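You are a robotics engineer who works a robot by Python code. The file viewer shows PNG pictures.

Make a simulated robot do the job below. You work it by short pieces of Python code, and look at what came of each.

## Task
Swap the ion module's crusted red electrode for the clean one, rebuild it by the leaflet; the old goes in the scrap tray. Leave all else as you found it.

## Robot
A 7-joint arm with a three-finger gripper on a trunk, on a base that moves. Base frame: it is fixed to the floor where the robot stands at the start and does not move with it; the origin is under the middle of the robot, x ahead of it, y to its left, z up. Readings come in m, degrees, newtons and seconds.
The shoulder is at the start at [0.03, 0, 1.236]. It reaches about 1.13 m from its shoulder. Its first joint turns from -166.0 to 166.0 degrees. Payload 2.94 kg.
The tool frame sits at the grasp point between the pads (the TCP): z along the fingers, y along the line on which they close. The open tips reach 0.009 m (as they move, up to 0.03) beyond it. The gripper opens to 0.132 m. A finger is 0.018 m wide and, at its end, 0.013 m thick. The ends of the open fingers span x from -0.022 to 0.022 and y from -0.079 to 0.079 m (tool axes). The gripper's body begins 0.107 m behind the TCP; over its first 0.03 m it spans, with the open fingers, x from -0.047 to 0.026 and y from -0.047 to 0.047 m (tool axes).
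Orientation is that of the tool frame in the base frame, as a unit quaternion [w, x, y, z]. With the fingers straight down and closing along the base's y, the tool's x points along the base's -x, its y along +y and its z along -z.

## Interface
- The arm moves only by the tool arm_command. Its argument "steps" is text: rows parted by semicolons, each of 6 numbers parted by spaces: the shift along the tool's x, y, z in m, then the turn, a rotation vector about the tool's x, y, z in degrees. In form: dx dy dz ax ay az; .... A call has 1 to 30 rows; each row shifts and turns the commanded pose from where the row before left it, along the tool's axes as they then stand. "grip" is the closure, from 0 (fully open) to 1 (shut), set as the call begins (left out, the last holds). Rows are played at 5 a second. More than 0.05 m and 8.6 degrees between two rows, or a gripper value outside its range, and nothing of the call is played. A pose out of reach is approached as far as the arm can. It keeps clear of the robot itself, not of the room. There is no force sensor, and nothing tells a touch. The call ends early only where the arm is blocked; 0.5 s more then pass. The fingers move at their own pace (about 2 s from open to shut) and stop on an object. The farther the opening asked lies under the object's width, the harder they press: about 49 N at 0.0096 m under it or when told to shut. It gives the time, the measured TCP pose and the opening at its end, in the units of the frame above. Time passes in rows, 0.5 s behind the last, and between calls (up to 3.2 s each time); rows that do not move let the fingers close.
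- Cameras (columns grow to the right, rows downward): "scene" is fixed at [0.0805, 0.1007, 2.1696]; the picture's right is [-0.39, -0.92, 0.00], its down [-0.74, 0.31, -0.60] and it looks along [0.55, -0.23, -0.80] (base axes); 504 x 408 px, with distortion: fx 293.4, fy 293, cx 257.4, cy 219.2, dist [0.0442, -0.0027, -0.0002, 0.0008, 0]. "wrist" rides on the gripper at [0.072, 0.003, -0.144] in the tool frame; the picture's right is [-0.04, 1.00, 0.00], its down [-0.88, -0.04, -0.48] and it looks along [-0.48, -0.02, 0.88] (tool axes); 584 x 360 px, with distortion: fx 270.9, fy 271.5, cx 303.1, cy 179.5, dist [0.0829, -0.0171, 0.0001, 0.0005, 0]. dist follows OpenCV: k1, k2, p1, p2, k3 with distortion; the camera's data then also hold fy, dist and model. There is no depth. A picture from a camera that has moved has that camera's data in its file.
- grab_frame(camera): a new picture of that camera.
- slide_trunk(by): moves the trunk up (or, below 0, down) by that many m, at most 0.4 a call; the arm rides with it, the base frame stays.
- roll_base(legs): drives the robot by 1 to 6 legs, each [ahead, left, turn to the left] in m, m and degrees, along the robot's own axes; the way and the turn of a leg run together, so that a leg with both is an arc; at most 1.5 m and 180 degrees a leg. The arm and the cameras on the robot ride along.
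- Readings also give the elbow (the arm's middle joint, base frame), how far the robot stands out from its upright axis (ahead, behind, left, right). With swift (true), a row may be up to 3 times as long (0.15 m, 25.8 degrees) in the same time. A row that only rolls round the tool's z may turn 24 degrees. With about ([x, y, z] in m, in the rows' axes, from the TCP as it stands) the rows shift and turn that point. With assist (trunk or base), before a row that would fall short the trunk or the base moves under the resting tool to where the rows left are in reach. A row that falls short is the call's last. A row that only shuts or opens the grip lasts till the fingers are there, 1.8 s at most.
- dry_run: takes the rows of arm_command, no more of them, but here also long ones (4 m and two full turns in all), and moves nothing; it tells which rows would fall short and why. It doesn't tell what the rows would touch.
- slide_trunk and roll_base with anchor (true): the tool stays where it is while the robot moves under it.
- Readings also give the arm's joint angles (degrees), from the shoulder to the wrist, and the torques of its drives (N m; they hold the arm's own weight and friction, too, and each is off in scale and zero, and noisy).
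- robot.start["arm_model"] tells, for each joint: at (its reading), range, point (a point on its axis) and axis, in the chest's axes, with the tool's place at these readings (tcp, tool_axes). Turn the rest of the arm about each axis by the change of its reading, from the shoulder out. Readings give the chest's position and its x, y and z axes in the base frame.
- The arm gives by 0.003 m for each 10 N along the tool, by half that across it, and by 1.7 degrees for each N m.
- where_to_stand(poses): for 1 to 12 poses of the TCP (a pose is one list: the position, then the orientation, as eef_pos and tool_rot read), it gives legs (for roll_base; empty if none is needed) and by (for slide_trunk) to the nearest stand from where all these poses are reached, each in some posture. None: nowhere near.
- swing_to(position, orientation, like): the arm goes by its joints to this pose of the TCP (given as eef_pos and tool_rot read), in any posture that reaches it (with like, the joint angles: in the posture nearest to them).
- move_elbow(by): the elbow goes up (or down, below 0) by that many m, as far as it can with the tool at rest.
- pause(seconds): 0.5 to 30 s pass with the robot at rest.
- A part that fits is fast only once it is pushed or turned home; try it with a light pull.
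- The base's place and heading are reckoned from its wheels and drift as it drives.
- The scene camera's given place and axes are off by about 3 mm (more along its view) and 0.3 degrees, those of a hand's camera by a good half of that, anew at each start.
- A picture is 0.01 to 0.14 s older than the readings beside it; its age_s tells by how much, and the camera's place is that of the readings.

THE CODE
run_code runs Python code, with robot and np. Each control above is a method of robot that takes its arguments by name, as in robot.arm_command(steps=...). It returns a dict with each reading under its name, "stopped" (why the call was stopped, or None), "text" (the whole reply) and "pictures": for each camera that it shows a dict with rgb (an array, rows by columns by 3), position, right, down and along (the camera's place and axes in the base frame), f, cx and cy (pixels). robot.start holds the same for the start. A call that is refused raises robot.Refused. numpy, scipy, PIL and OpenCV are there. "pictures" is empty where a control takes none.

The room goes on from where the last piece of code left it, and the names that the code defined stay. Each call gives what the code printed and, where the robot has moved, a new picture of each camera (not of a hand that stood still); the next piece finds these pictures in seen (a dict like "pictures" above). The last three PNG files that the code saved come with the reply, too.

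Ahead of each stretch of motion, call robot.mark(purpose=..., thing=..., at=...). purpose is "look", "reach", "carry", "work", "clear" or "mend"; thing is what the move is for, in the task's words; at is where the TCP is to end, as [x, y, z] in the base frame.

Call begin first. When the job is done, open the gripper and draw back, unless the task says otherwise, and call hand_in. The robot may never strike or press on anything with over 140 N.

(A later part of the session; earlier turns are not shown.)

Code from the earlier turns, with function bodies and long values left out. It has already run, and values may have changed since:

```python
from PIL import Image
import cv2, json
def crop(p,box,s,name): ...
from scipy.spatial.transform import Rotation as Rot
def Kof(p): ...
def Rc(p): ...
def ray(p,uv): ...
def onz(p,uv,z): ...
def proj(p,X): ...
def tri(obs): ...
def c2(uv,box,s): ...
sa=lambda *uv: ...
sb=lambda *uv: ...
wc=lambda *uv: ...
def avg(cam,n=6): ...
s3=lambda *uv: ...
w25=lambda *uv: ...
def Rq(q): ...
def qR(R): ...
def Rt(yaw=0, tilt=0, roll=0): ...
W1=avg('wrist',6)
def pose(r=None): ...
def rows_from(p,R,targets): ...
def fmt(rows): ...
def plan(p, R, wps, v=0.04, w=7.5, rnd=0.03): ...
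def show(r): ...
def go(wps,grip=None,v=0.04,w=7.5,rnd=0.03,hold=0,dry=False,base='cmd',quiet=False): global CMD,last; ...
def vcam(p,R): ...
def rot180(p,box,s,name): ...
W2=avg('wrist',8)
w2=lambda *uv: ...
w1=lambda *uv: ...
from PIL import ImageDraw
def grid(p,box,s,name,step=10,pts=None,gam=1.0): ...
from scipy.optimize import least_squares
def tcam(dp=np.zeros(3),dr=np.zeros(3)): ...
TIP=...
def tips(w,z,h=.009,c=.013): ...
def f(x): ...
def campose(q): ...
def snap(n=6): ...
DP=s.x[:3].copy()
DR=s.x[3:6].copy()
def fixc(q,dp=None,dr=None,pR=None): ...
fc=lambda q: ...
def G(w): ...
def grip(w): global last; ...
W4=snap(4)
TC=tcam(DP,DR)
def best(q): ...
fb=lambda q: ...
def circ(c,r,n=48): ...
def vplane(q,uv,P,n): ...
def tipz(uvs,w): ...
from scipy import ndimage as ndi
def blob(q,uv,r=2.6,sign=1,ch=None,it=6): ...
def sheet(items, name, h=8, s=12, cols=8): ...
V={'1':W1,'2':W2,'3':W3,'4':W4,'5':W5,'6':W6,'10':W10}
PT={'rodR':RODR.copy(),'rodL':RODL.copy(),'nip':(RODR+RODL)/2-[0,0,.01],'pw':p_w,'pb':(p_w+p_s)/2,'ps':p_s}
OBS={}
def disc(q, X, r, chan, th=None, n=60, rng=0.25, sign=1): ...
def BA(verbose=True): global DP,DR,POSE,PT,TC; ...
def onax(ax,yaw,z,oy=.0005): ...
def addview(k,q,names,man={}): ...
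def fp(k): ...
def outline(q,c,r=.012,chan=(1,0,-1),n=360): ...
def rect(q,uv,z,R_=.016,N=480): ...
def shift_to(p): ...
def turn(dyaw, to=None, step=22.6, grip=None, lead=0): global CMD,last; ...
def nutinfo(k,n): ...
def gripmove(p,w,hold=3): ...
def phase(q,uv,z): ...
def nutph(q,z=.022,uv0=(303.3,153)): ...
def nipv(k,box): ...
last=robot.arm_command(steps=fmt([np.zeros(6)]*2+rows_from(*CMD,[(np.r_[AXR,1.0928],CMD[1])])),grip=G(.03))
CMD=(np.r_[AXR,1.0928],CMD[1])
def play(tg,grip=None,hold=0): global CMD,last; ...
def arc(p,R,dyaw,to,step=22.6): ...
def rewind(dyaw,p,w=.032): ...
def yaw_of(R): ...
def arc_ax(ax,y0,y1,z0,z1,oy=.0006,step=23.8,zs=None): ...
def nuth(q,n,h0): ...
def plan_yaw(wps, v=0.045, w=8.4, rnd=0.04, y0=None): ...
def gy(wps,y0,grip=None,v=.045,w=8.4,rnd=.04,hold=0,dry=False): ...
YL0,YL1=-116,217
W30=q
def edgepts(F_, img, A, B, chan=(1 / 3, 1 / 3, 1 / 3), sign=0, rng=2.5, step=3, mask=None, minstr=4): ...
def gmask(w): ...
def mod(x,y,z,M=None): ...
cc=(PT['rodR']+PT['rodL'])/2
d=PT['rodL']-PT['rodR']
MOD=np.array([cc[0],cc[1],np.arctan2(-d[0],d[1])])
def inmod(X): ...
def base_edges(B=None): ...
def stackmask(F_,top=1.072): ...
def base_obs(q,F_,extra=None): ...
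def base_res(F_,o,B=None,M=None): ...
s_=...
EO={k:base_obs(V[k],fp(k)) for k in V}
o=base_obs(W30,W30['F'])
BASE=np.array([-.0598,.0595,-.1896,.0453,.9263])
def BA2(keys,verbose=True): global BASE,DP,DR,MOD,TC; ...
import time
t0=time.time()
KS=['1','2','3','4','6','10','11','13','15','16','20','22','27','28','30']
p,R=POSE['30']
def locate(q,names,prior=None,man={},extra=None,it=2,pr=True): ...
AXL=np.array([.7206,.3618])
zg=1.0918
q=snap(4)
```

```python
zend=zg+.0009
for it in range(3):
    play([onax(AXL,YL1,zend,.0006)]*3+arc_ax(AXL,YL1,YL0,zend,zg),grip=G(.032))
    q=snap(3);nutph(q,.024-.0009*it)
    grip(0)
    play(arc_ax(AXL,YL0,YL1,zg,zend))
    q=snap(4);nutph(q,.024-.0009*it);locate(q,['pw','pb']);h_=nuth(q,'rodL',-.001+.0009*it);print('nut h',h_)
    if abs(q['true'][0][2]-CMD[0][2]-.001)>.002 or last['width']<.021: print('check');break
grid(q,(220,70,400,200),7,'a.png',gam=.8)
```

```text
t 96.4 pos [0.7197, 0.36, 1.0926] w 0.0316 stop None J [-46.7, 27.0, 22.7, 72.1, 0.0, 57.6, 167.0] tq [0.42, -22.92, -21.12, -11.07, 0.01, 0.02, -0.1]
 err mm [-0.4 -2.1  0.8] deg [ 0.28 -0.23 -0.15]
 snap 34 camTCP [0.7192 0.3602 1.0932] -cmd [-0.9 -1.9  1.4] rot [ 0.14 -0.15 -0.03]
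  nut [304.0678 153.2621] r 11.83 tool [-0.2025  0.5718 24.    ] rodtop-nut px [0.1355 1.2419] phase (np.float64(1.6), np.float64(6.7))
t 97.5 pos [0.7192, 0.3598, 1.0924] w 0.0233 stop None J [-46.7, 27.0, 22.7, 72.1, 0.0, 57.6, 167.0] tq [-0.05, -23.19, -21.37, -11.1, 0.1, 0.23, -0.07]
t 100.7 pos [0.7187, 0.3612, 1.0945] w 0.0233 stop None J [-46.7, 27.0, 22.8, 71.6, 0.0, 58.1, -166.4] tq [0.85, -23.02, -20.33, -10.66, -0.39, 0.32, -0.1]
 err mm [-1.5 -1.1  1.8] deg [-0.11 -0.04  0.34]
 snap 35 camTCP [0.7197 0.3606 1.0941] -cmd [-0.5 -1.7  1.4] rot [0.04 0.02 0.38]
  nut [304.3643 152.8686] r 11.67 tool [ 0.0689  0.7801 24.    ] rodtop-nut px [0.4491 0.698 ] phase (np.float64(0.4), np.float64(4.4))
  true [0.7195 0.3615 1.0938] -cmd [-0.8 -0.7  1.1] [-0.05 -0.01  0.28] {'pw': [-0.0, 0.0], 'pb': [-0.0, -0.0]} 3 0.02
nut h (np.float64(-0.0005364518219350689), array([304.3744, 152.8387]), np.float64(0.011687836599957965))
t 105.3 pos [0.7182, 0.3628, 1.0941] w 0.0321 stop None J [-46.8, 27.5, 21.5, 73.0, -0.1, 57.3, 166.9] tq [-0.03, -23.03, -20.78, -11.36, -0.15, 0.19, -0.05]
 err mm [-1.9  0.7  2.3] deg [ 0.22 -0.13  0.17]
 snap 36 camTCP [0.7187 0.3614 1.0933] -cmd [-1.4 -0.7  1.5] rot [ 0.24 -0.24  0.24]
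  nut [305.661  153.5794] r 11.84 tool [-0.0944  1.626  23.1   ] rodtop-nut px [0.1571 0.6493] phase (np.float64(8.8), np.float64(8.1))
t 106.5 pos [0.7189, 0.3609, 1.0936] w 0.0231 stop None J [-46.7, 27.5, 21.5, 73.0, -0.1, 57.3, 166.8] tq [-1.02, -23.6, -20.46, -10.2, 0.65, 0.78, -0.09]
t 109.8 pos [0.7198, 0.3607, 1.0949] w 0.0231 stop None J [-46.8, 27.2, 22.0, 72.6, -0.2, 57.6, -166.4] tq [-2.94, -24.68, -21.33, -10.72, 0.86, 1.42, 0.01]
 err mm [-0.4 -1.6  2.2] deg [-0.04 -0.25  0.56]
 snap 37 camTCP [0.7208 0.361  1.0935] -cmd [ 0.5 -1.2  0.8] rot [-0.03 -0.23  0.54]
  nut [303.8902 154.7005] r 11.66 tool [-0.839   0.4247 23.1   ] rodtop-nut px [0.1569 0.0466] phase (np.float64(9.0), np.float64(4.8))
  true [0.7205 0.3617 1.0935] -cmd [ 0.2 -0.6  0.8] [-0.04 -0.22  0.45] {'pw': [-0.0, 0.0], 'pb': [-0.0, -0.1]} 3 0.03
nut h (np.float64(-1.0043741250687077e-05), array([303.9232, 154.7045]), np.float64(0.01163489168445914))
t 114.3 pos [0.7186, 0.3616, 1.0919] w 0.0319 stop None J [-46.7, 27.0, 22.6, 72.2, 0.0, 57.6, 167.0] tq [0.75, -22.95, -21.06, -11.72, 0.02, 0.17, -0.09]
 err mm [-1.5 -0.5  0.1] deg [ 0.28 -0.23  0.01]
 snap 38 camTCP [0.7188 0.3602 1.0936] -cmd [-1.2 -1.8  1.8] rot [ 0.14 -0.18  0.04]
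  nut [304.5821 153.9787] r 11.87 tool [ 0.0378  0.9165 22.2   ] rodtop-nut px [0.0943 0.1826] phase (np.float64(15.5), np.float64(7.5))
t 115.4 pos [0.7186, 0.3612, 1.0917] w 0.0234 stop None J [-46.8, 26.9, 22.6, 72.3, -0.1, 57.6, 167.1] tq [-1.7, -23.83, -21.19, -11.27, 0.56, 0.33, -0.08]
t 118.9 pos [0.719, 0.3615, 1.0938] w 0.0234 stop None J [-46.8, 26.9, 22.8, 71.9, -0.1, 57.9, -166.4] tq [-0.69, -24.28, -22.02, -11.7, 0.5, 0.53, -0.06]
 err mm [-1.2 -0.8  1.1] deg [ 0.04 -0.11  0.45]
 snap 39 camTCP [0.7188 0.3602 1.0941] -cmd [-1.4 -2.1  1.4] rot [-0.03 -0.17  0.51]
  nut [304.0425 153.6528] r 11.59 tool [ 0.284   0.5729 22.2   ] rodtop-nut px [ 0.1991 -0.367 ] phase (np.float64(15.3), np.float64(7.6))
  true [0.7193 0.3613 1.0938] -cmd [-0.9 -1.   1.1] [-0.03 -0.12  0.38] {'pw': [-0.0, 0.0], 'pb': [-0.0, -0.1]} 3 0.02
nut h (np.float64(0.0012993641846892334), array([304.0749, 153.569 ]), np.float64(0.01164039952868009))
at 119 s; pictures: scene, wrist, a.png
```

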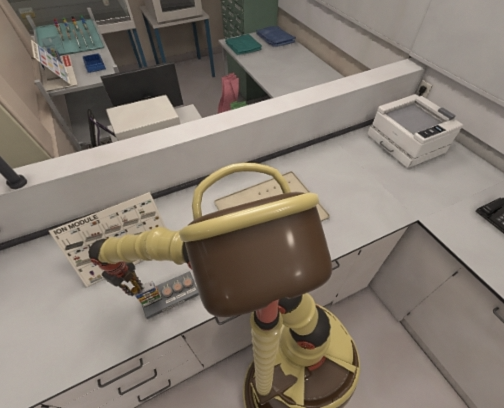

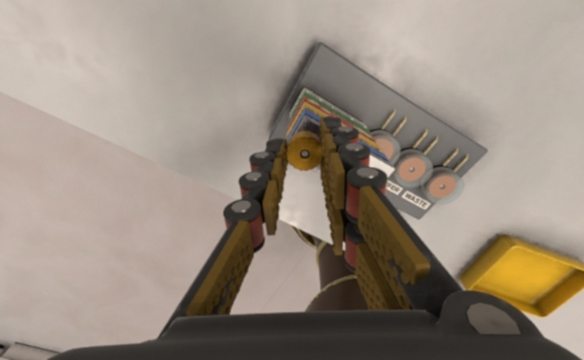

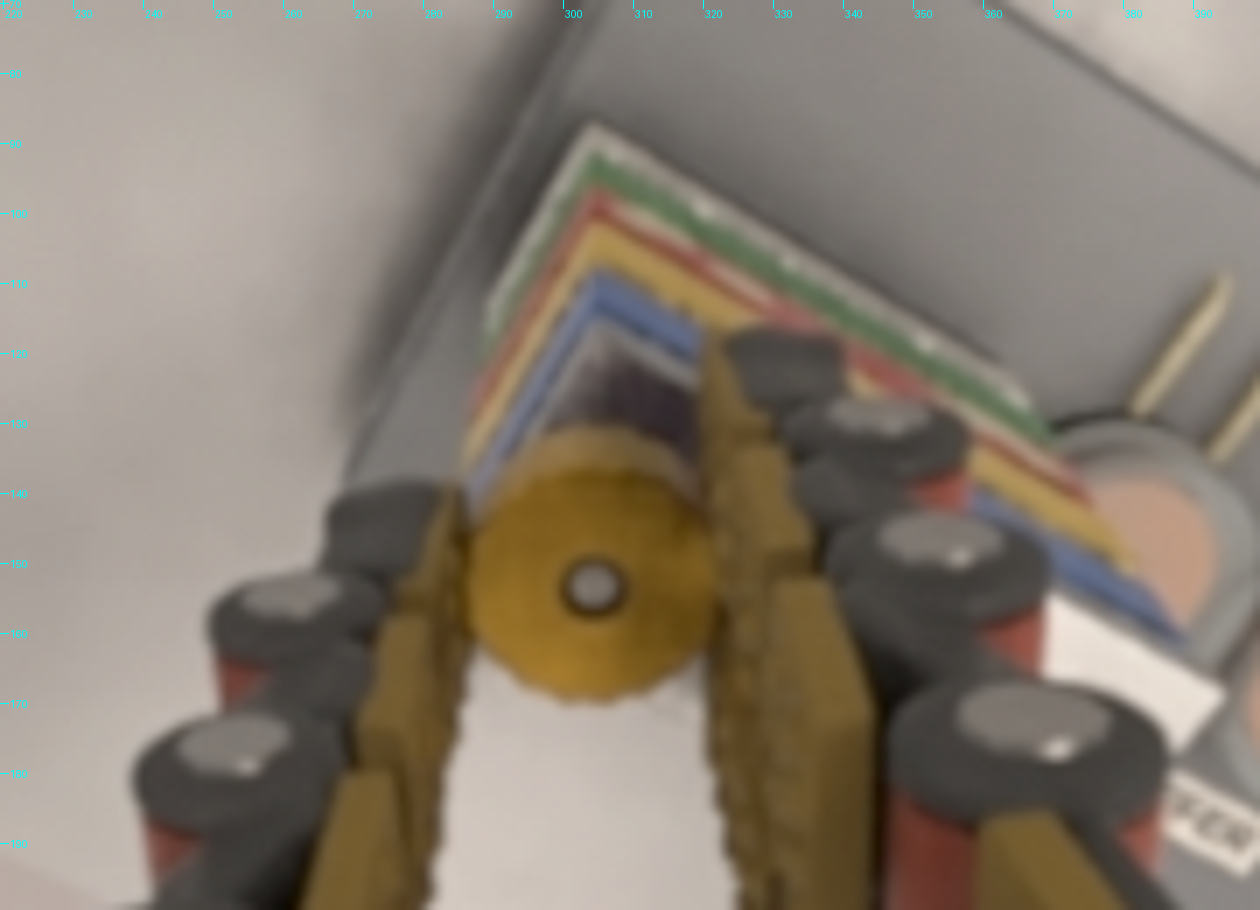

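```python
play([onax(AXL,YL1,zend,.0006)]*3+arc_ax(AXL,YL1,YL0,zend,zg),grip=G(.032))
grip(0)
play(arc_ax(AXL,YL0,47,zg,zg+.0005,zs=lambda k:max(0,.0032-.0011*k)))
q=snap(4);nutph(q,.021);locate(q,['pw','pb']);h_=nuth(q,'rodL',.003);print('nut h',h_)
grid(q,(220,70,400,200),7,'a.png',gam=.8)
```

```text
t 123.6 pos [0.7199, 0.3611, 1.0929] w 0.0318 stop None J [-46.7, 27.6, 21.3, 73.0, -0.1, 57.4, 166.9] tq [-0.46, -23.27, -20.95, -11.44, -0.11, 0.03, -0.04]
 err mm [-0.2 -1.   1.1] deg [ 0.22 -0.13  0.17]
t 124.8 pos [0.7195, 0.3613, 1.0929] w 0.0231 stop None J [-46.7, 27.7, 21.3, 72.9, -0.1, 57.6, 166.8] tq [-0.34, -23.64, -20.67, -10.73, 0.1, 0.4, 0.01]
t 126.7 pos [0.72, 0.3609, 1.097] w 0.0231 stop None J [-46.7, 27.6, 21.4, 72.3, -0.1, 58.4, 3.5] tq [-2.08, -23.38, -21.16, -11.57, 0.58, 0.28, 0.04]
 err mm [-1.  -0.5  1.5] deg [-0.06 -0.15  0.54]
 snap 40 camTCP [0.7192 0.3589 1.097 ] -cmd [-1.9 -2.5  1.5] rot [-0.09 -0.03  0.57]
  nut [304.5283 154.5196] r 11.88 tool [ 0.1708  0.8827 21.    ] rodtop-nut px [-1.4962 -1.9664] phase (np.float64(2.2), np.float64(7.4))
  true [0.7198 0.3599 1.0957] -cmd [-1.2 -1.5  0.2] [-0.05 -0.02  0.49] {'pw': [-0.2, 6.4], 'pb': [0.0, -0.5]} 51 0.14
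nut h (np.float64(0.000952541815727681), array([304.5963, 154.4871]), np.float64(0.011964723211784566))
at 127 s; pictures: scene, wrist, a.png
```

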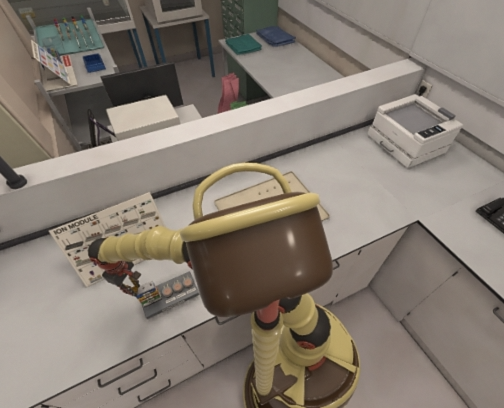

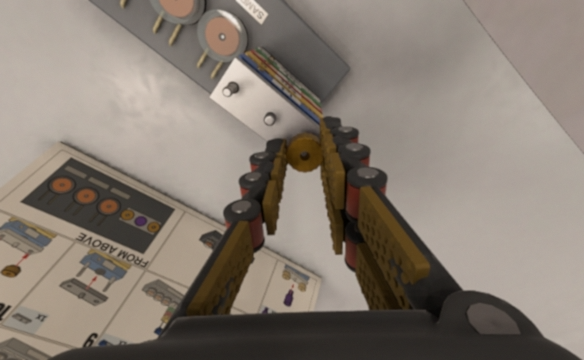

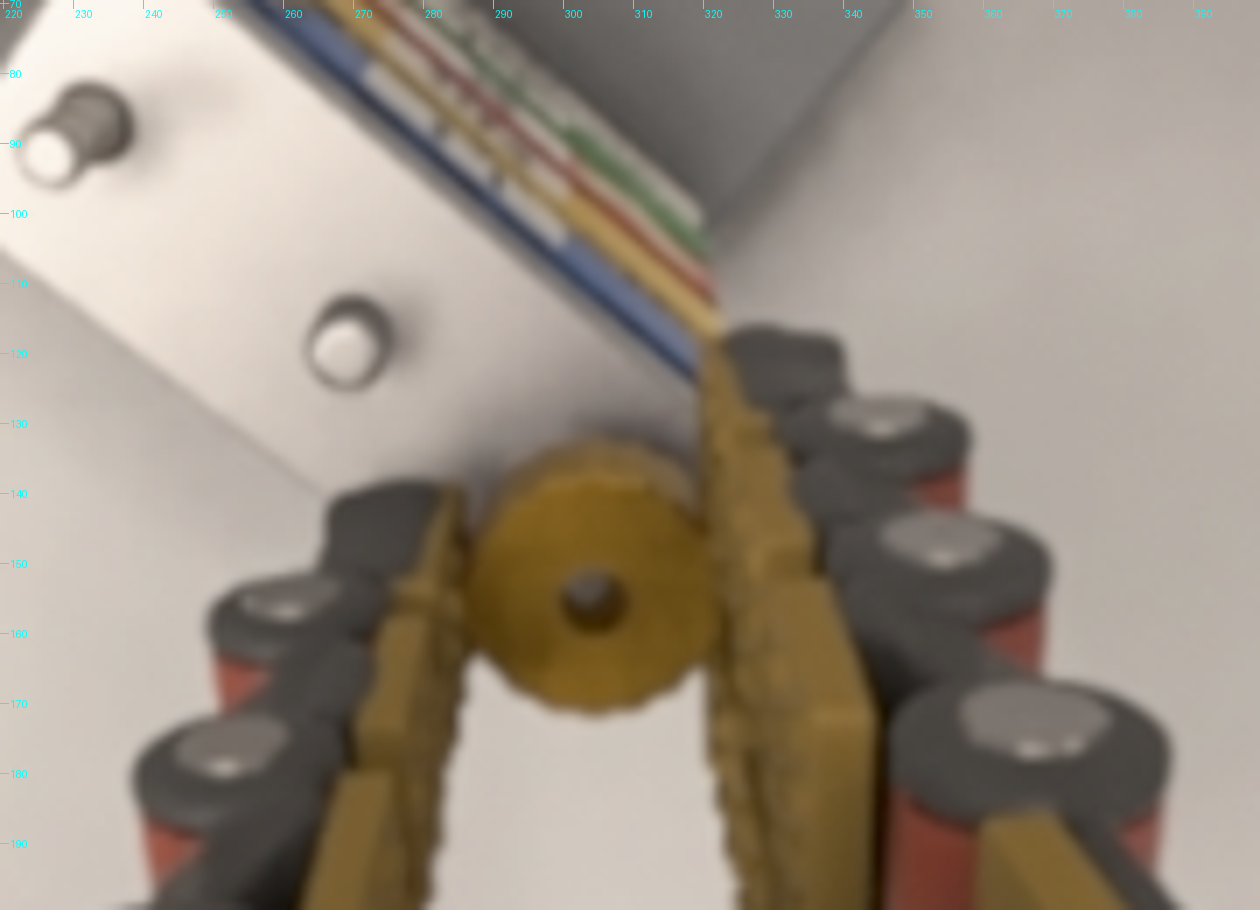

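```python
locate(q,['rodR','ps']);print(nuth(q,'rodL',.003));W31=q
play([onax(AXL,47,1.0985,.0006),onax(AXL,47,1.1015,.0006)])
q=snap(4);nutph(q,.021);locate(q,['rodR','ps']);print(nuth(q,'rodL',.009))
p,R=q['true'];print('nut top in tool',p[2]-PT['rodL'][2]-nuth(q,'rodL',.009)[0])
```

```text
true [0.7201 0.3606 1.0958] -cmd [-1.  -0.8  0.3] [-0.17  0.06  0.41] {'rodR': [-0.0, 0.1], 'ps': [0.1, -0.2]} 51 0.13
(np.float64(0.0025590725797968172), array([304.4661, 154.5374]), np.float64(0.011920155276470987))
t 127.4 pos [0.7189, 0.3612, 1.1036] w 0.0231 stop None J [-46.7, 27.3, 21.2, 72.4, 0.0, 58.9, 3.6] tq [-0.69, -22.91, -21.32, -11.48, 0.46, 0.47, -0.01]
 err mm [-2.1 -0.2  2.1] deg [-0.05  0.11  0.29]
 snap 41 camTCP [0.7199 0.359  1.1024] -cmd [-1.1 -2.4  0.9] rot [-0.    0.04  0.31]
  nut [304.3572 154.6981] r 11.81 tool [ 0.0502  0.7658 21.    ] rodtop-nut px [ 6.3685 -2.7051] phase (np.float64(1.8), np.float64(8.1))
  true [0.7199 0.3602 1.1016] -cmd [-1.1 -1.2  0.1] [-0.08  0.02  0.28] {'rodR': [0.0, 0.0], 'ps': [0.1, -0.2]} 51 0.15
(np.float64(0.007585277391376266), array([304.4225, 154.5481]), np.float64(0.011939084432065756))
nut top in tool 0.023280666799796457
at 127 s; pictures: scene, wrist
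```

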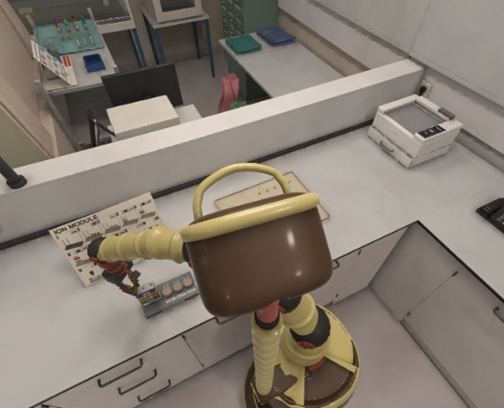

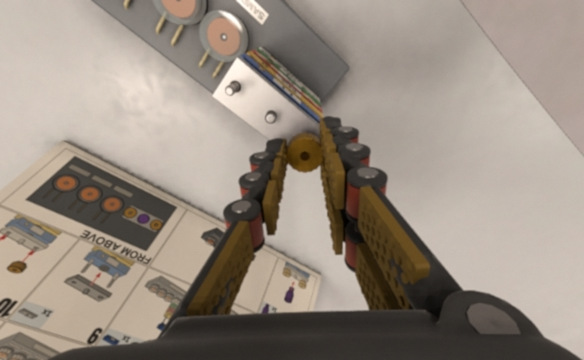

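```python
NUT2=np.array([.856,-.26,.9378])
robot.mark(purpose="carry",thing="left nut",at=list(NUT2))
p=CMD[0]
gy([(p+[0,0,.028],47,.02),([.77,.20,1.135],25),([.85,-.24,1.0],-18),(NUT2+[0,0,.012],-20,.025),(NUT2,-20,.006)],47,rnd=.04)
qa=snap(4);nutph(qa,.022)
robot.mark(purpose="clear",thing="left nut",at=list(NUT2+[0,0,.03]))
grip(.04)
qb=snap(8);nutph(qb,.022);N2pic=qb
crop(qb,(0,0,584,360),2.5,'a.png')
```

```text
t 132.3 pos [0.8569, -0.2604, 0.9375] w 0.0231 stop None J [13.6, 23.1, 34.9, 87.3, 0.5, 34.4, 10.0] tq [-0.23, -21.21, -19.16, -9.02, 0.03, 0.23, -0.03]
 err mm [ 0.9 -0.4 -0.3] deg [ 0.23 -0.04  0.3 ]
 snap 42 camTCP [ 0.8572 -0.2599  0.9368] -cmd [ 1.2  0.1 -1. ] rot [ 0.22 -0.09  0.22]
  nut [304.3197 155.5966] r 12.06 tool [-1.0154  0.698  22.    ] rodtop-nut px [-0.2545  7.6299] phase (np.float64(2.1), np.float64(7.1))
t 133.3 pos [0.857, -0.2601, 0.938] w 0.0398 stop None J [13.6, 23.1, 34.9, 87.2, 0.5, 34.5, 10.0] tq [0.12, -20.81, -18.71, -8.7, 0.05, 0.18, -0.02]
 snap 43 camTCP [ 0.8573 -0.2597  0.9373] -cmd [ 1.3  0.3 -0.5] rot [ 0.23 -0.05  0.24]
  nut [303.6835 155.3918] r 12.21 tool [-0.8509  0.2866 22.    ] rodtop-nut px [2.1704 7.3641] phase (np.float64(2.3), np.float64(7.7))
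at 133 s; pictures: scene, wrist, a.png
```

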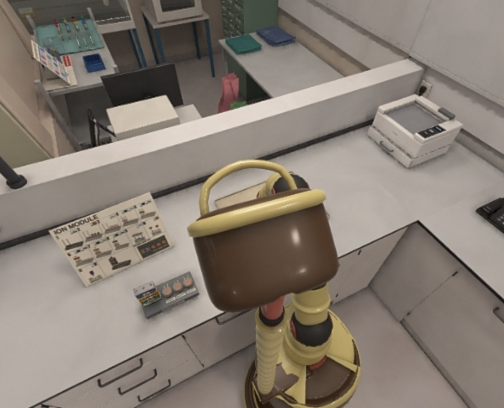

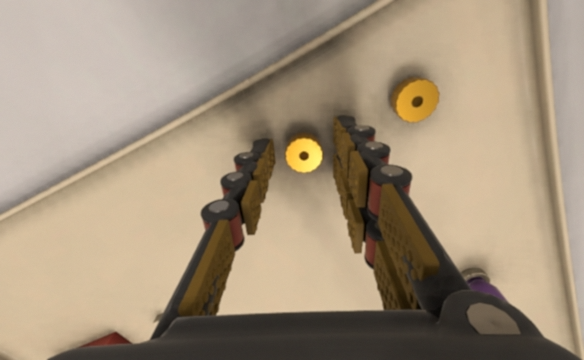

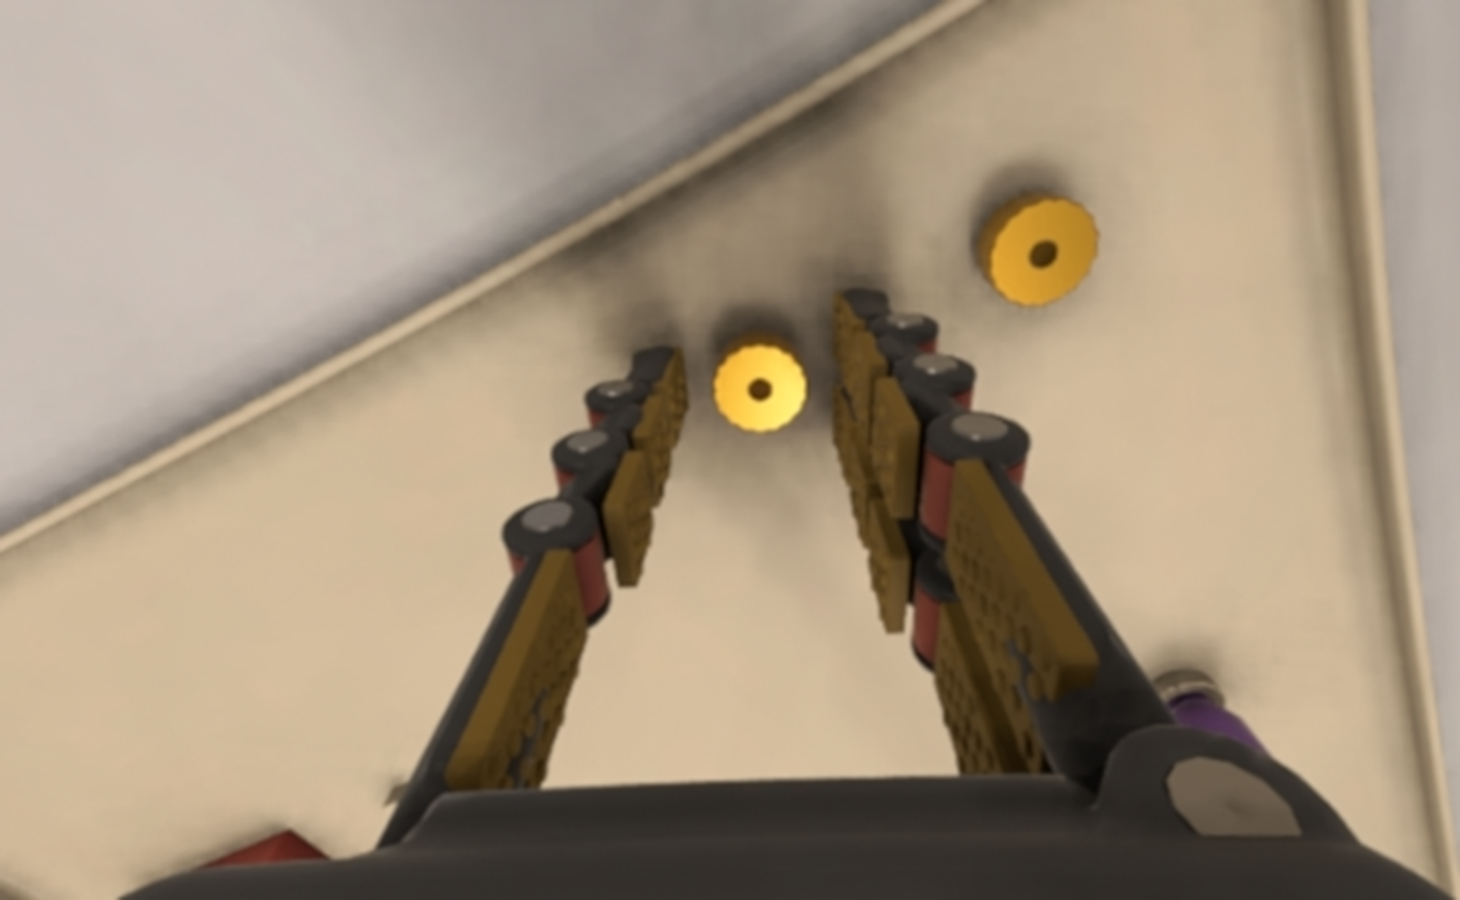

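```python
def unwrap(F_,img,face,lo,hi,val,z0=.925,z1=1.06,res=.00015):
    zs=np.arange(z1,z0,-res);ts=np.arange(lo,hi,res);T,Z=np.meshgrid(ts,zs)
    c,s_=np.cos(MOD[2]),np.sin(MOD[2]);x,y=(T,0*T+val) if face=='y' else (0*T+val,T)
    X=np.c_[(MOD[0]+c*x-s_*y).ravel(),(MOD[1]+s_*x+c*y).ravel(),Z.ravel()]
    Y=(X-F_['position'])@Rc(F_);a,b=Y[:,0]/Y[:,2],Y[:,1]/Y[:,2];r2=a*a+b*b;k=F_['dist'];f=1+k[0]*r2+k[1]*r2*r2
    u=F_['f']*(a*f+2*k[2]*a*b+k[3]*(r2+2*a*a))+F_['cx'];v=F_['fy']*(b*f+k[2]*(r2+2*b*b)+2*k[3]*a*b)+F_['cy']
    im=Image.fromarray(cv2.remap(img,u.reshape(T.shape).astype(np.float32),v.reshape(T.shape).astype(np.float32),cv2.INTER_CUBIC));d=ImageDraw.Draw(im)
    for z in np.arange(.93,z1,.005):
        yy=(z1-z)/res;d.line([0,yy,10,yy],fill='cyan');d.text((12,yy-5),'%.3f'%z,fill='cyan')
    for t in np.arange(-.04,.041,.005):
        xx=(t-lo)/res;d.line([xx,0,xx,8],fill='cyan');d.text((xx,10),'%d'%round(t*1e3),fill='cyan')
    return np.array(im)
def topview(F_,img,z,c=None,hx=.03,hy=.055,res=.0001,yaw=None):
    c=MOD[:2] if c is None else c;yaw=MOD[2] if yaw is None else yaw
    Yg,Xg=np.meshgrid(np.arange(-hy,hy,res),np.arange(-hx,hx,res));cs,sn=np.cos(yaw),np.sin(yaw)
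    X=np.c_[(c[0]+cs*Xg-sn*Yg).ravel(),(c[1]+sn*Xg+cs*Yg).ravel(),0*Xg.ravel()+z]
    Y=(X-F_['position'])@Rc(F_);a,b=Y[:,0]/Y[:,2],Y[:,1]/Y[:,2];r2=a*a+b*b;k=F_['dist'];f=1+k[0]*r2+k[1]*r2*r2
    u=F_['f']*(a*f+2*k[2]*a*b+k[3]*(r2+2*a*a))+F_['cx'];v=F_['fy']*(b*f+k[2]*(r2+2*b*b)+2*k[3]*a*b)+F_['cy']
    im=Image.fromarray(cv2.remap(img,u.reshape(Xg.shape).astype(np.float32),v.reshape(Xg.shape).astype(np.float32),cv2.INTER_CUBIC));d=ImageDraw.Draw(im)
    for t in np.arange(-.08,.081,.005):
        xx=(t+hy)/res;d.line([xx,0,xx,8],fill='cyan');d.text((xx+2,8),'%d'%round(t*1e3),fill='cyan')
        yy=(t+hx)/res;d.line([0,yy,8,yy],fill='cyan');d.text((10,yy-5),'%d'%round(t*1e3),fill='cyan')
    return np.array(im)
Image.fromarray(np.hstack([unwrap(fp('1'),W1['rgb'],'y',-.025,.025,-.038),unwrap(fp('30'),W30['rgb'],'y',-.025,.025,.038),unwrap(fp('4'),W4['rgb'],'x',-.048,.048,-.016)])).save('a.png')
Image.fromarray(np.vstack([topview(fp('2'),W2['rgb'],1.053,hx=.024),topview(W31['F'],W31['rgb'],1.053,hx=.024)])).save('b.png')
```

```text
at 133 s; pictures: a.png, b.png
```

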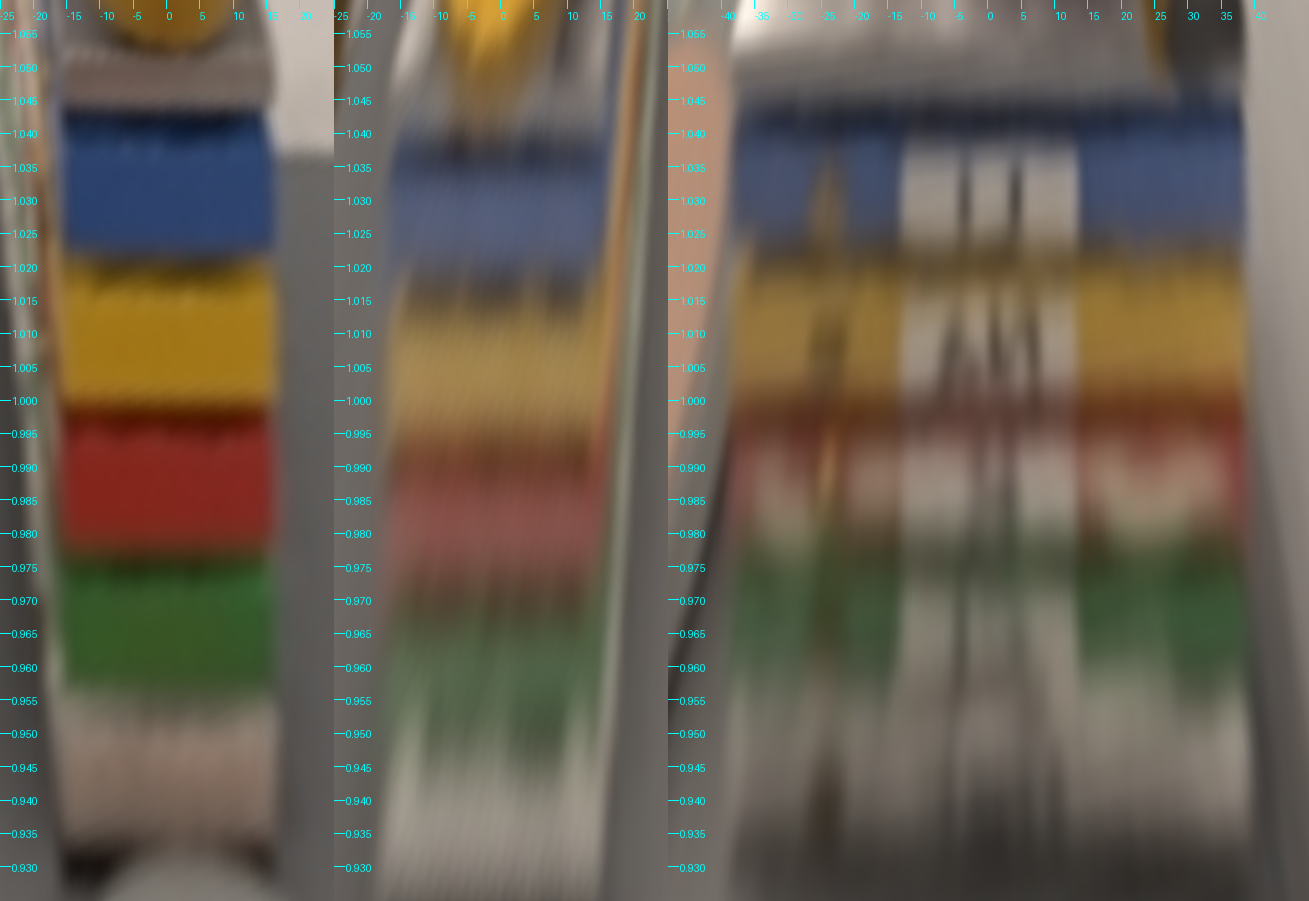

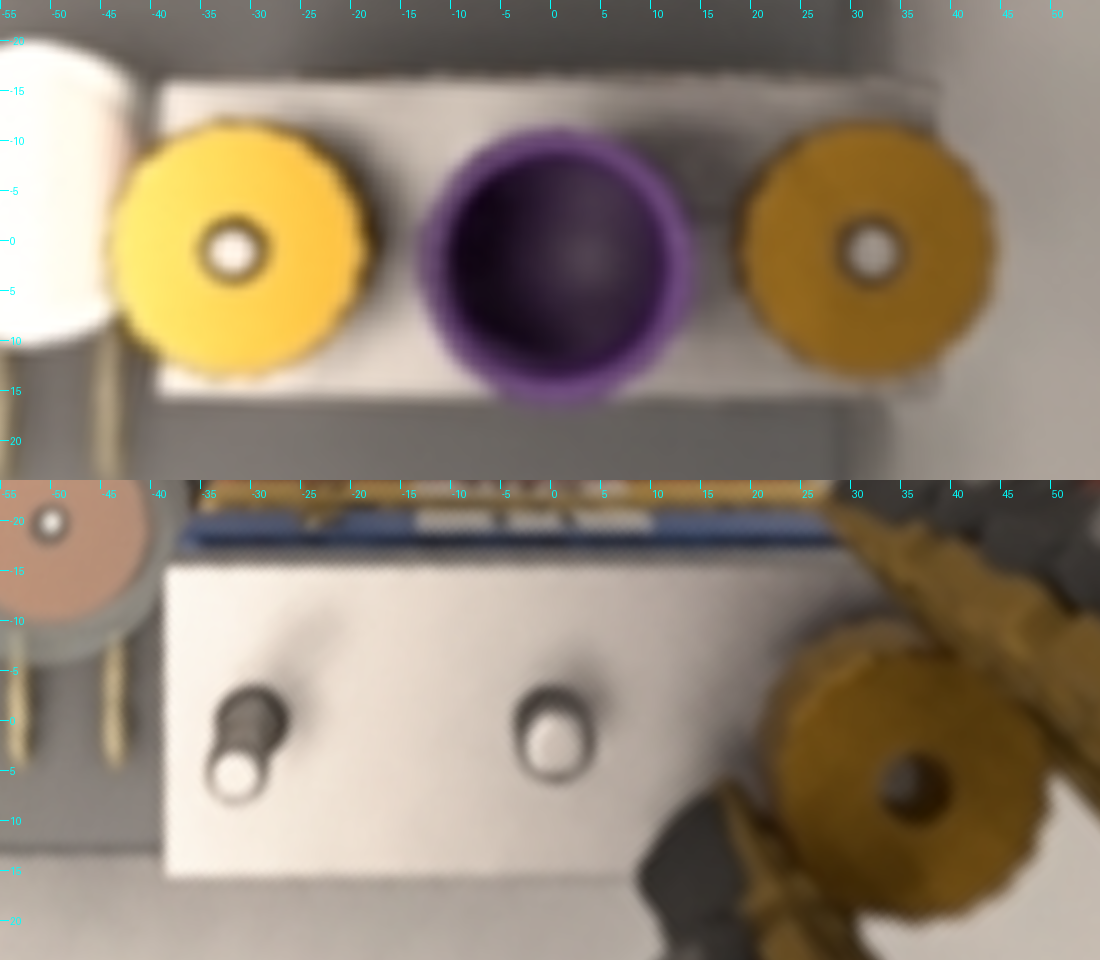

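```python
YM=np.degrees(MOD[2])-.3
CS=np.array([MOD[0]+.0008,MOD[1]+.0008])   # stack centre in commanded coordinates
robot.mark(purpose="reach",thing="cover plate",at=[*CS,1.071])
gy([(NUT2+[0,0,.04],-20,.025)],-20,grip=G(.04)) if False else None
p=CMD[0]
go([(p+[0,0,.045],Rt(-19),.025),([.77,.12,1.12],Rt(-3)),([CS[0]+.003,CS[1]-.02,1.125],Rt(YM)),([*CS,1.098],Rt(YM),.02)],grip=G(.094),v=.045,rnd=.04)
q=snap(6);locate(q,['rodL','rodR','pb','pw']);W32=q
p,R=q['true'];print('centre in tool',R.T@(mod(0,0,1.053)-p)*1e3,'yaw',yaw_of(R))
grid(q,(190,70,430,220),6,'a.png',gam=.8)
```

```text
t 138.1 pos [0.722, 0.3312, 1.0982] w 0.093 stop None J [-44.8, 23.9, 23.4, 75.7, 0.2, 56.4, 44.2] tq [0.58, -22.79, -20.62, -10.86, 0.17, 0.01, -0.12]
 err mm [-1.5 -0.7  0.2] deg [0.23 0.01 0.15]
 snap 44 camTCP [0.7228 0.329  1.0983] -cmd [-0.6 -2.9  0.3] rot [ 0.16 -0.05  0.35]
  true [0.7219 0.3324 1.0946] -cmd [-1.5  0.5 -3.4] [-0.39 -0.35  0.26] {'rodL': [-0.1, 0.1], 'rodR': [0.5, -3.7], 'pb': [-0.1, 0.2], 'pw': [-0.2, 0.0]} 12 0.16
centre in tool [-0.3657 -1.058  41.6286] yaw 4.703846937974303
at 138 s; pictures: scene, wrist, a.png
```

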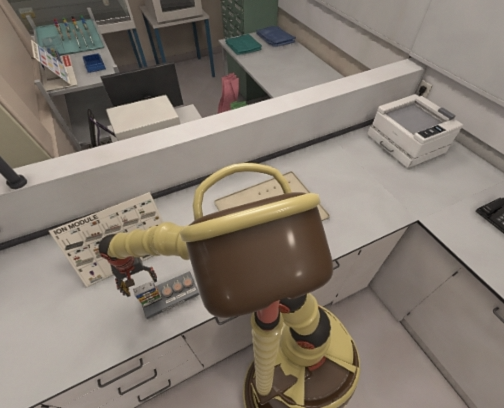

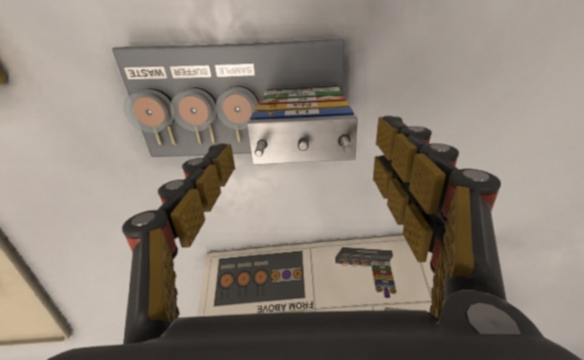

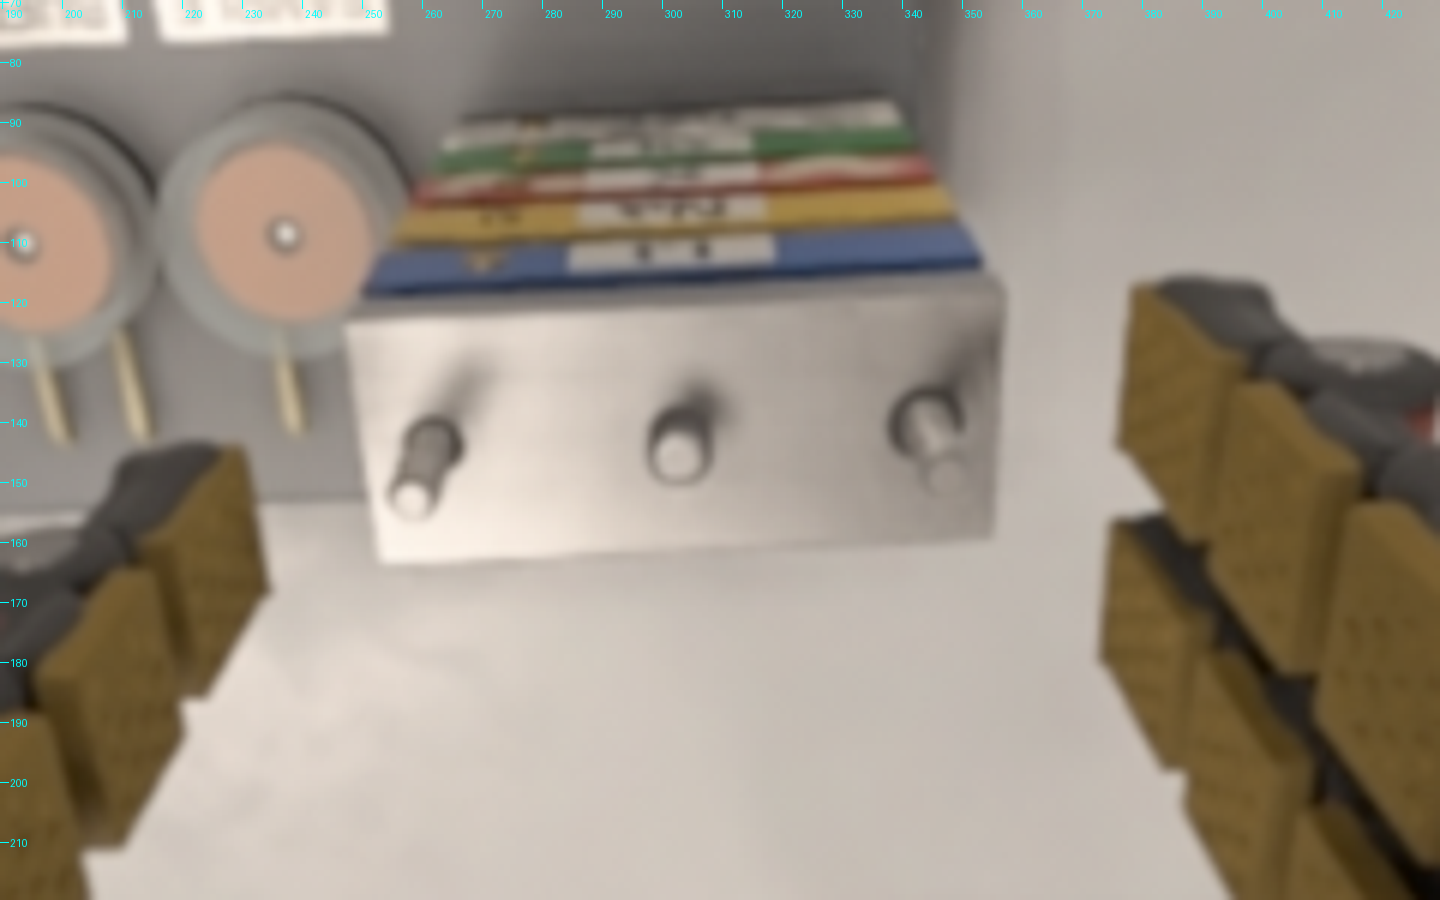

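```python
locate(q,['ps','pb','pw']);print(proj(q['F'],[PT['rodR'],PT['rodL']]))
locate(q,['rodL','rodR','ps','pb','pw'],man={'rodR':(258.3,152.6),'rodL':(347.0,148.6)})
p,R=q['true'];print('centre in tool',R.T@(mod(0,0,1.053)-p)*1e3,'yaw',yaw_of(R))
print(tipz([(230.2,144.2),(378.4,117.2)],.093))
Image.fromarray(topview(q['F'],q['rgb'],1.053,hx=.024)).save('b.png')
```

```text
true [0.7226 0.3317 1.098 ] -cmd [-0.8 -0.2  0. ] [ 0.19 -0.02  0.2 ] {'ps': [0.0, 0.0], 'pb': [0.0, -0.1], 'pw': [0.0, -0.1]} 12 0.12
[[257.7547 153.0319]
 [347.0225 149.0096]]
  true [0.7226 0.3315 1.0987] -cmd [-0.8 -0.5  0.7] [0.31 0.02 0.2 ] {'rodL': [0.1, -0.0], 'rodR': [-0.2, 0.1], 'ps': [0.0, -0.0], 'pb': [0.0, -0.1], 'pw': [0.1, -0.1]} 12 0.11
centre in tool [ 0.0168 -0.5971 45.7273] yaw 4.636215536634724
(array([0.0228]), array([-0.4954, -0.2802, -0.0448, -0.0175]))
at 138 s; pictures: b.png
```

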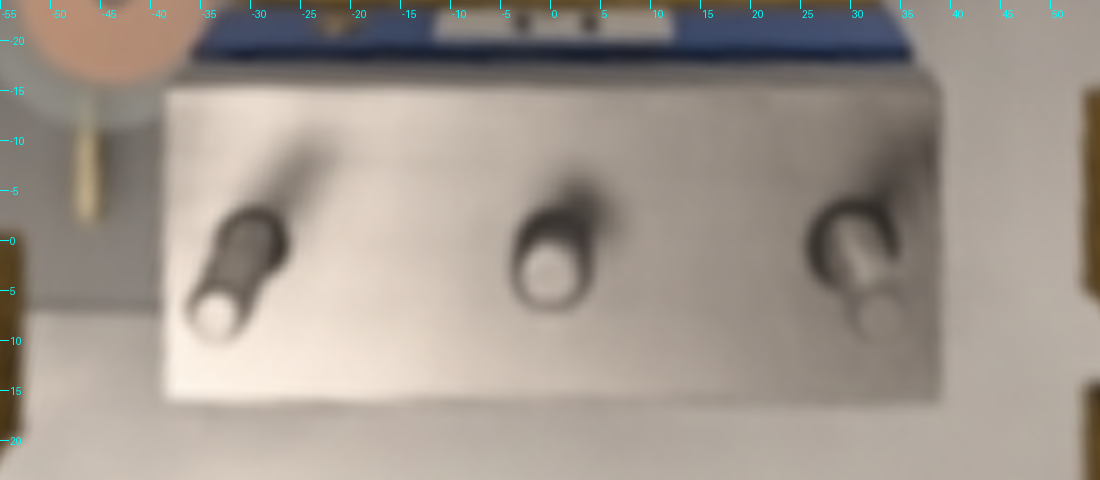

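```python
CS=CS+[0,-.0004]
ZCOV=1.0708
go([([*CS,1.080],Rt(YM),.018),([*CS,ZCOV],Rt(YM),.009)],rnd=.003)
grip(.072)
q=snap(6);W33=q;locate(q,['ps','pb','pw'])
robot.mark(purpose="work",thing="cover plate",at=[*CS,ZCOV+.03])
go([([*CS,ZCOV+.006],Rt(YM),.003),([*CS,ZCOV+.032],Rt(YM),.011)],rnd=.002)
q=snap(6);W34=q;locate(q,['ps','pb','pw'])
grid(W33,(190,70,430,200),6,'a.png',gam=.8);grid(W34,(190,70,430,200),6,'b.png',gam=.8)
```

```text
t 139.2 pos [0.7222, 0.332, 1.0718] w 0.093 stop None J [-44.8, 25.2, 24.6, 76.0, 0.2, 53.7, 44.2] tq [0.88, -22.13, -21.22, -11.4, 0.12, 0.02, -0.07]
 err mm [-1.3  0.5  1. ] deg [0.11 0.   0.15]
t 140.7 pos [0.7225, 0.3315, 1.0718] w 0.0786 stop None J [-44.7, 25.1, 24.6, 76.0, 0.2, 53.8, 44.2] tq [-0.22, -23.01, -20.28, -10.85, -0.01, 0.16, 0.0]
 snap 45 camTCP [0.7222 0.3295 1.0704] -cmd [-1.2 -2.  -0.4] rot [ 0.16 -0.13  0.36]
  true [0.7224 0.3311 1.0707] -cmd [-1.  -0.4 -0.1] [ 0.12 -0.05  0.19] {'ps': [0.0, 0.1], 'pb': [0.0, 0.0], 'pw': [0.1, -0.2]} 16 0.07
t 142.2 pos [0.7212, 0.3301, 1.104] w 0.0786 stop None J [-44.8, 23.6, 23.2, 75.8, 0.2, 57.0, 44.2] tq [0.53, -22.74, -21.88, -11.9, 0.2, 0.21, -0.09]
 err mm [-2.3 -1.4  1.2] deg [0.11 0.   0.15]
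 snap 46 camTCP [0.7218 0.33   1.1028] -cmd [-1.6 -1.5 -0. ] rot [0.15 0.04 0.25]
  true [0.722  0.3307 1.1031] -cmd [-1.5 -0.9  0.3] [0.1  0.02 0.16] {'ps': [-0.0, 0.0], 'pb': [0.0, 0.0], 'pw': [0.0, -0.1]} 16 0.11
at 142 s; pictures: scene, wrist, a.png, b.png
```

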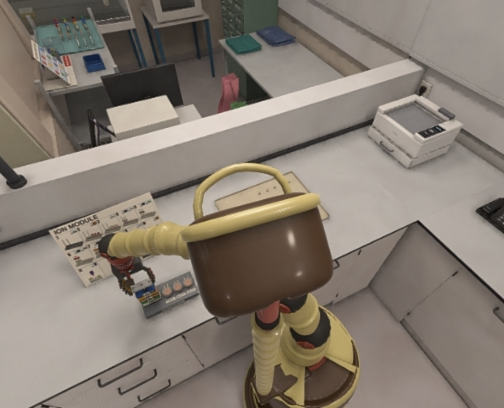

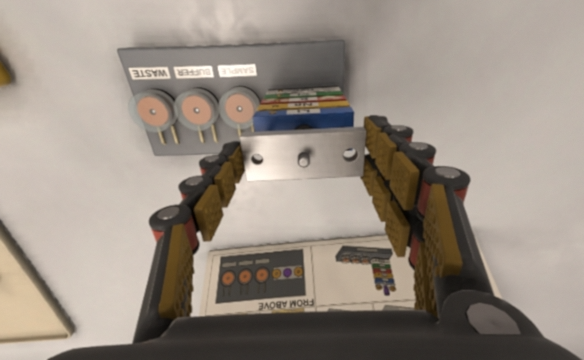

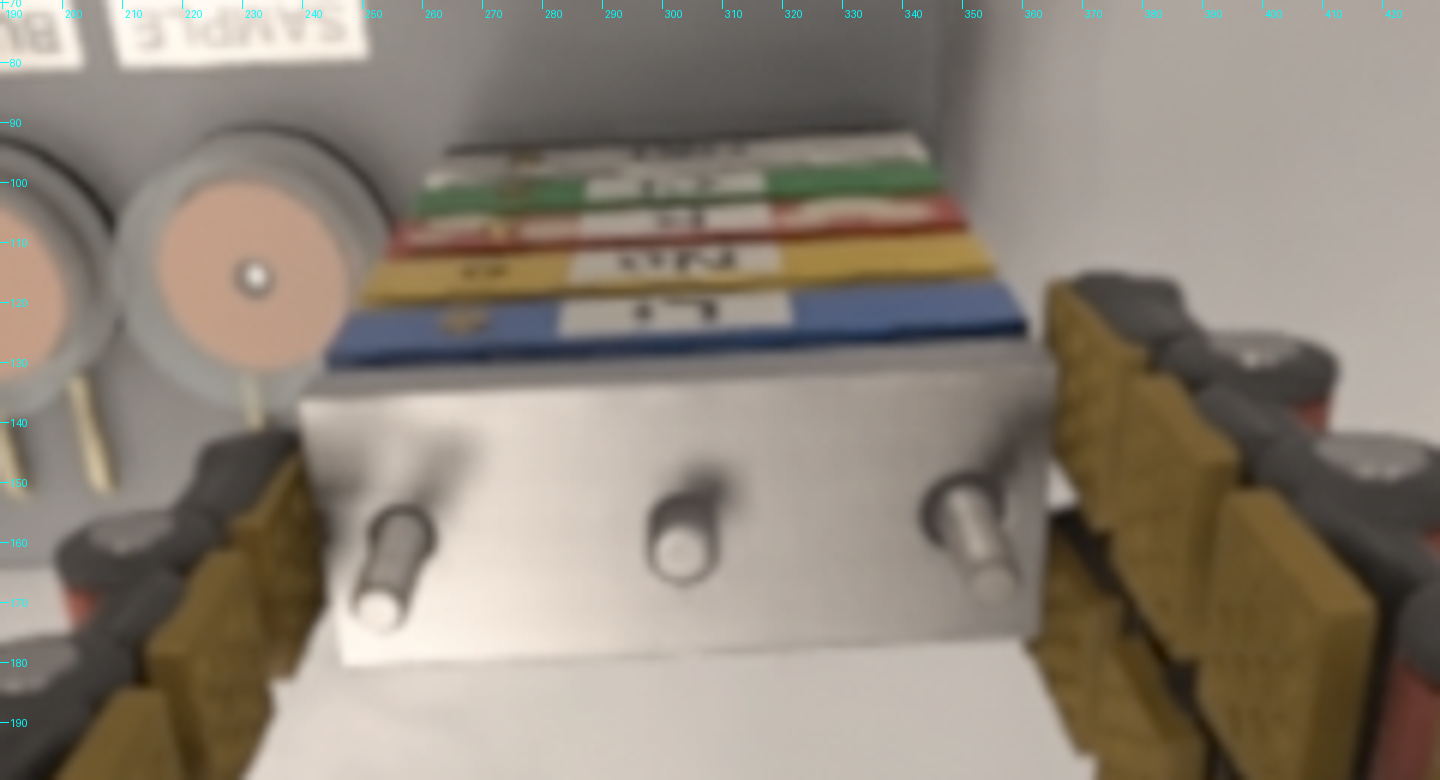

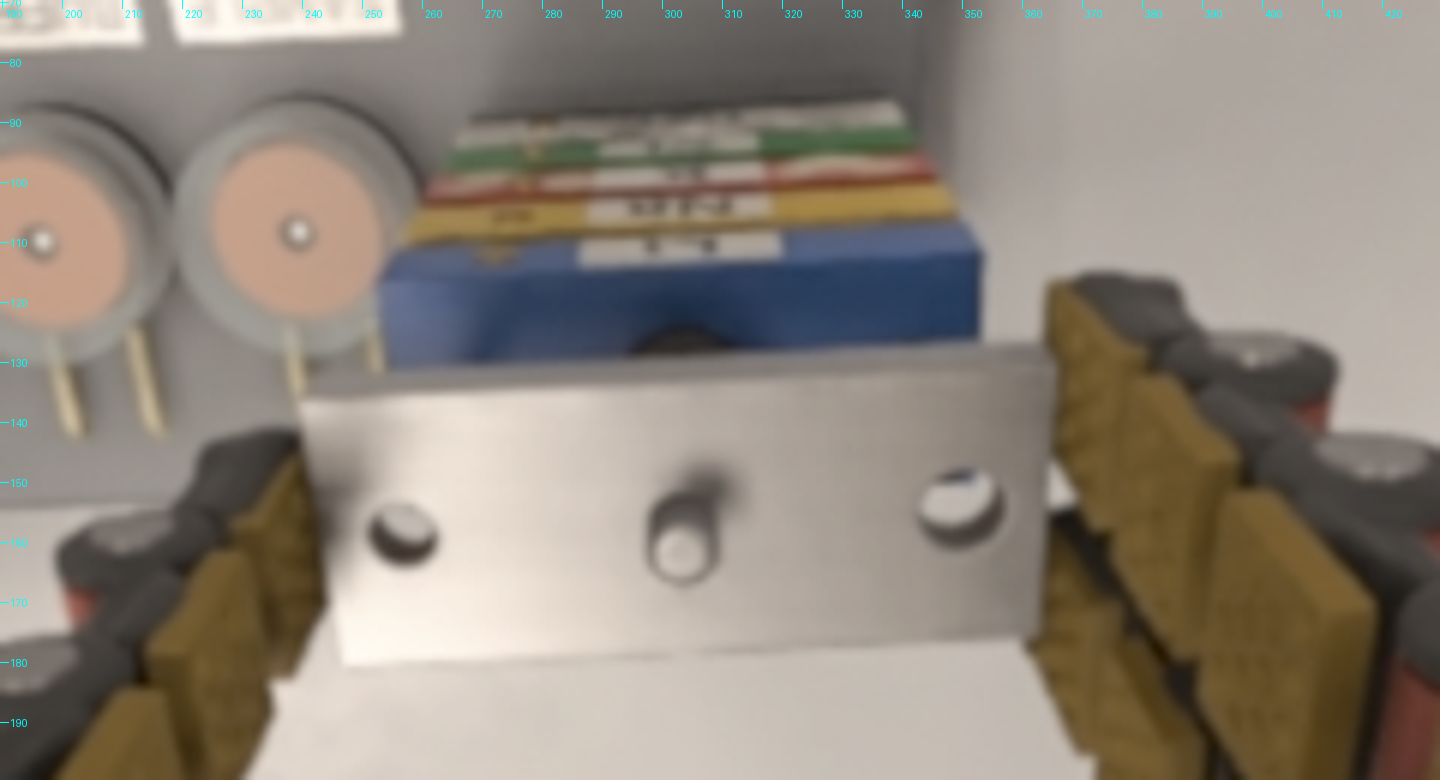

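```python
F1=fp('1')
ra=onz(F1,c2((160,520),(0,90),5),.91);rb=onz(F1,c2((263,515),(0,90),5),.91);print(ra,rb)
RAIL=(ra+rb)/2
robot.mark(purpose="carry",thing="cover plate",at=[RAIL[0],RAIL[1],.936])
p=CMD[0]
go([(p+[.003,-.004,.012],Rt(YM),.02),([.78,.17,1.115],Rt(YM)),([RAIL[0]-.015,RAIL[1]+.04,1.03],Rt(YM)),([RAIL[0],RAIL[1],1.0],Rt(YM),.025)],v=.046,rnd=.04)
q=snap(8);W35=q
crop(q,(0,0,584,360),2.5,'a.png');grid(q,(100,70,370,190),5,'b.png',gam=.9)
```

```text
[ 0.9764 -0.4543  0.91  ] [ 0.9734 -0.418   0.91  ]
t 147.4 pos [0.9775, -0.4353, 1.0017] w 0.0786 stop None J [25.7, 41.2, 21.5, 61.2, 0.4, 55.9, -26.4] tq [0.61, -26.6, -22.91, -11.6, 0.2, 0.31, -0.1]
 err mm [2.6 0.8 1.7] deg [0.22 0.12 0.15]
 snap 47 camTCP [ 0.9769 -0.4363  0.9998] -cmd [ 2.  -0.1 -0.2] rot [ 0.3  -0.01  0.31]
at 147 s; pictures: scene, wrist, a.png, b.png
```

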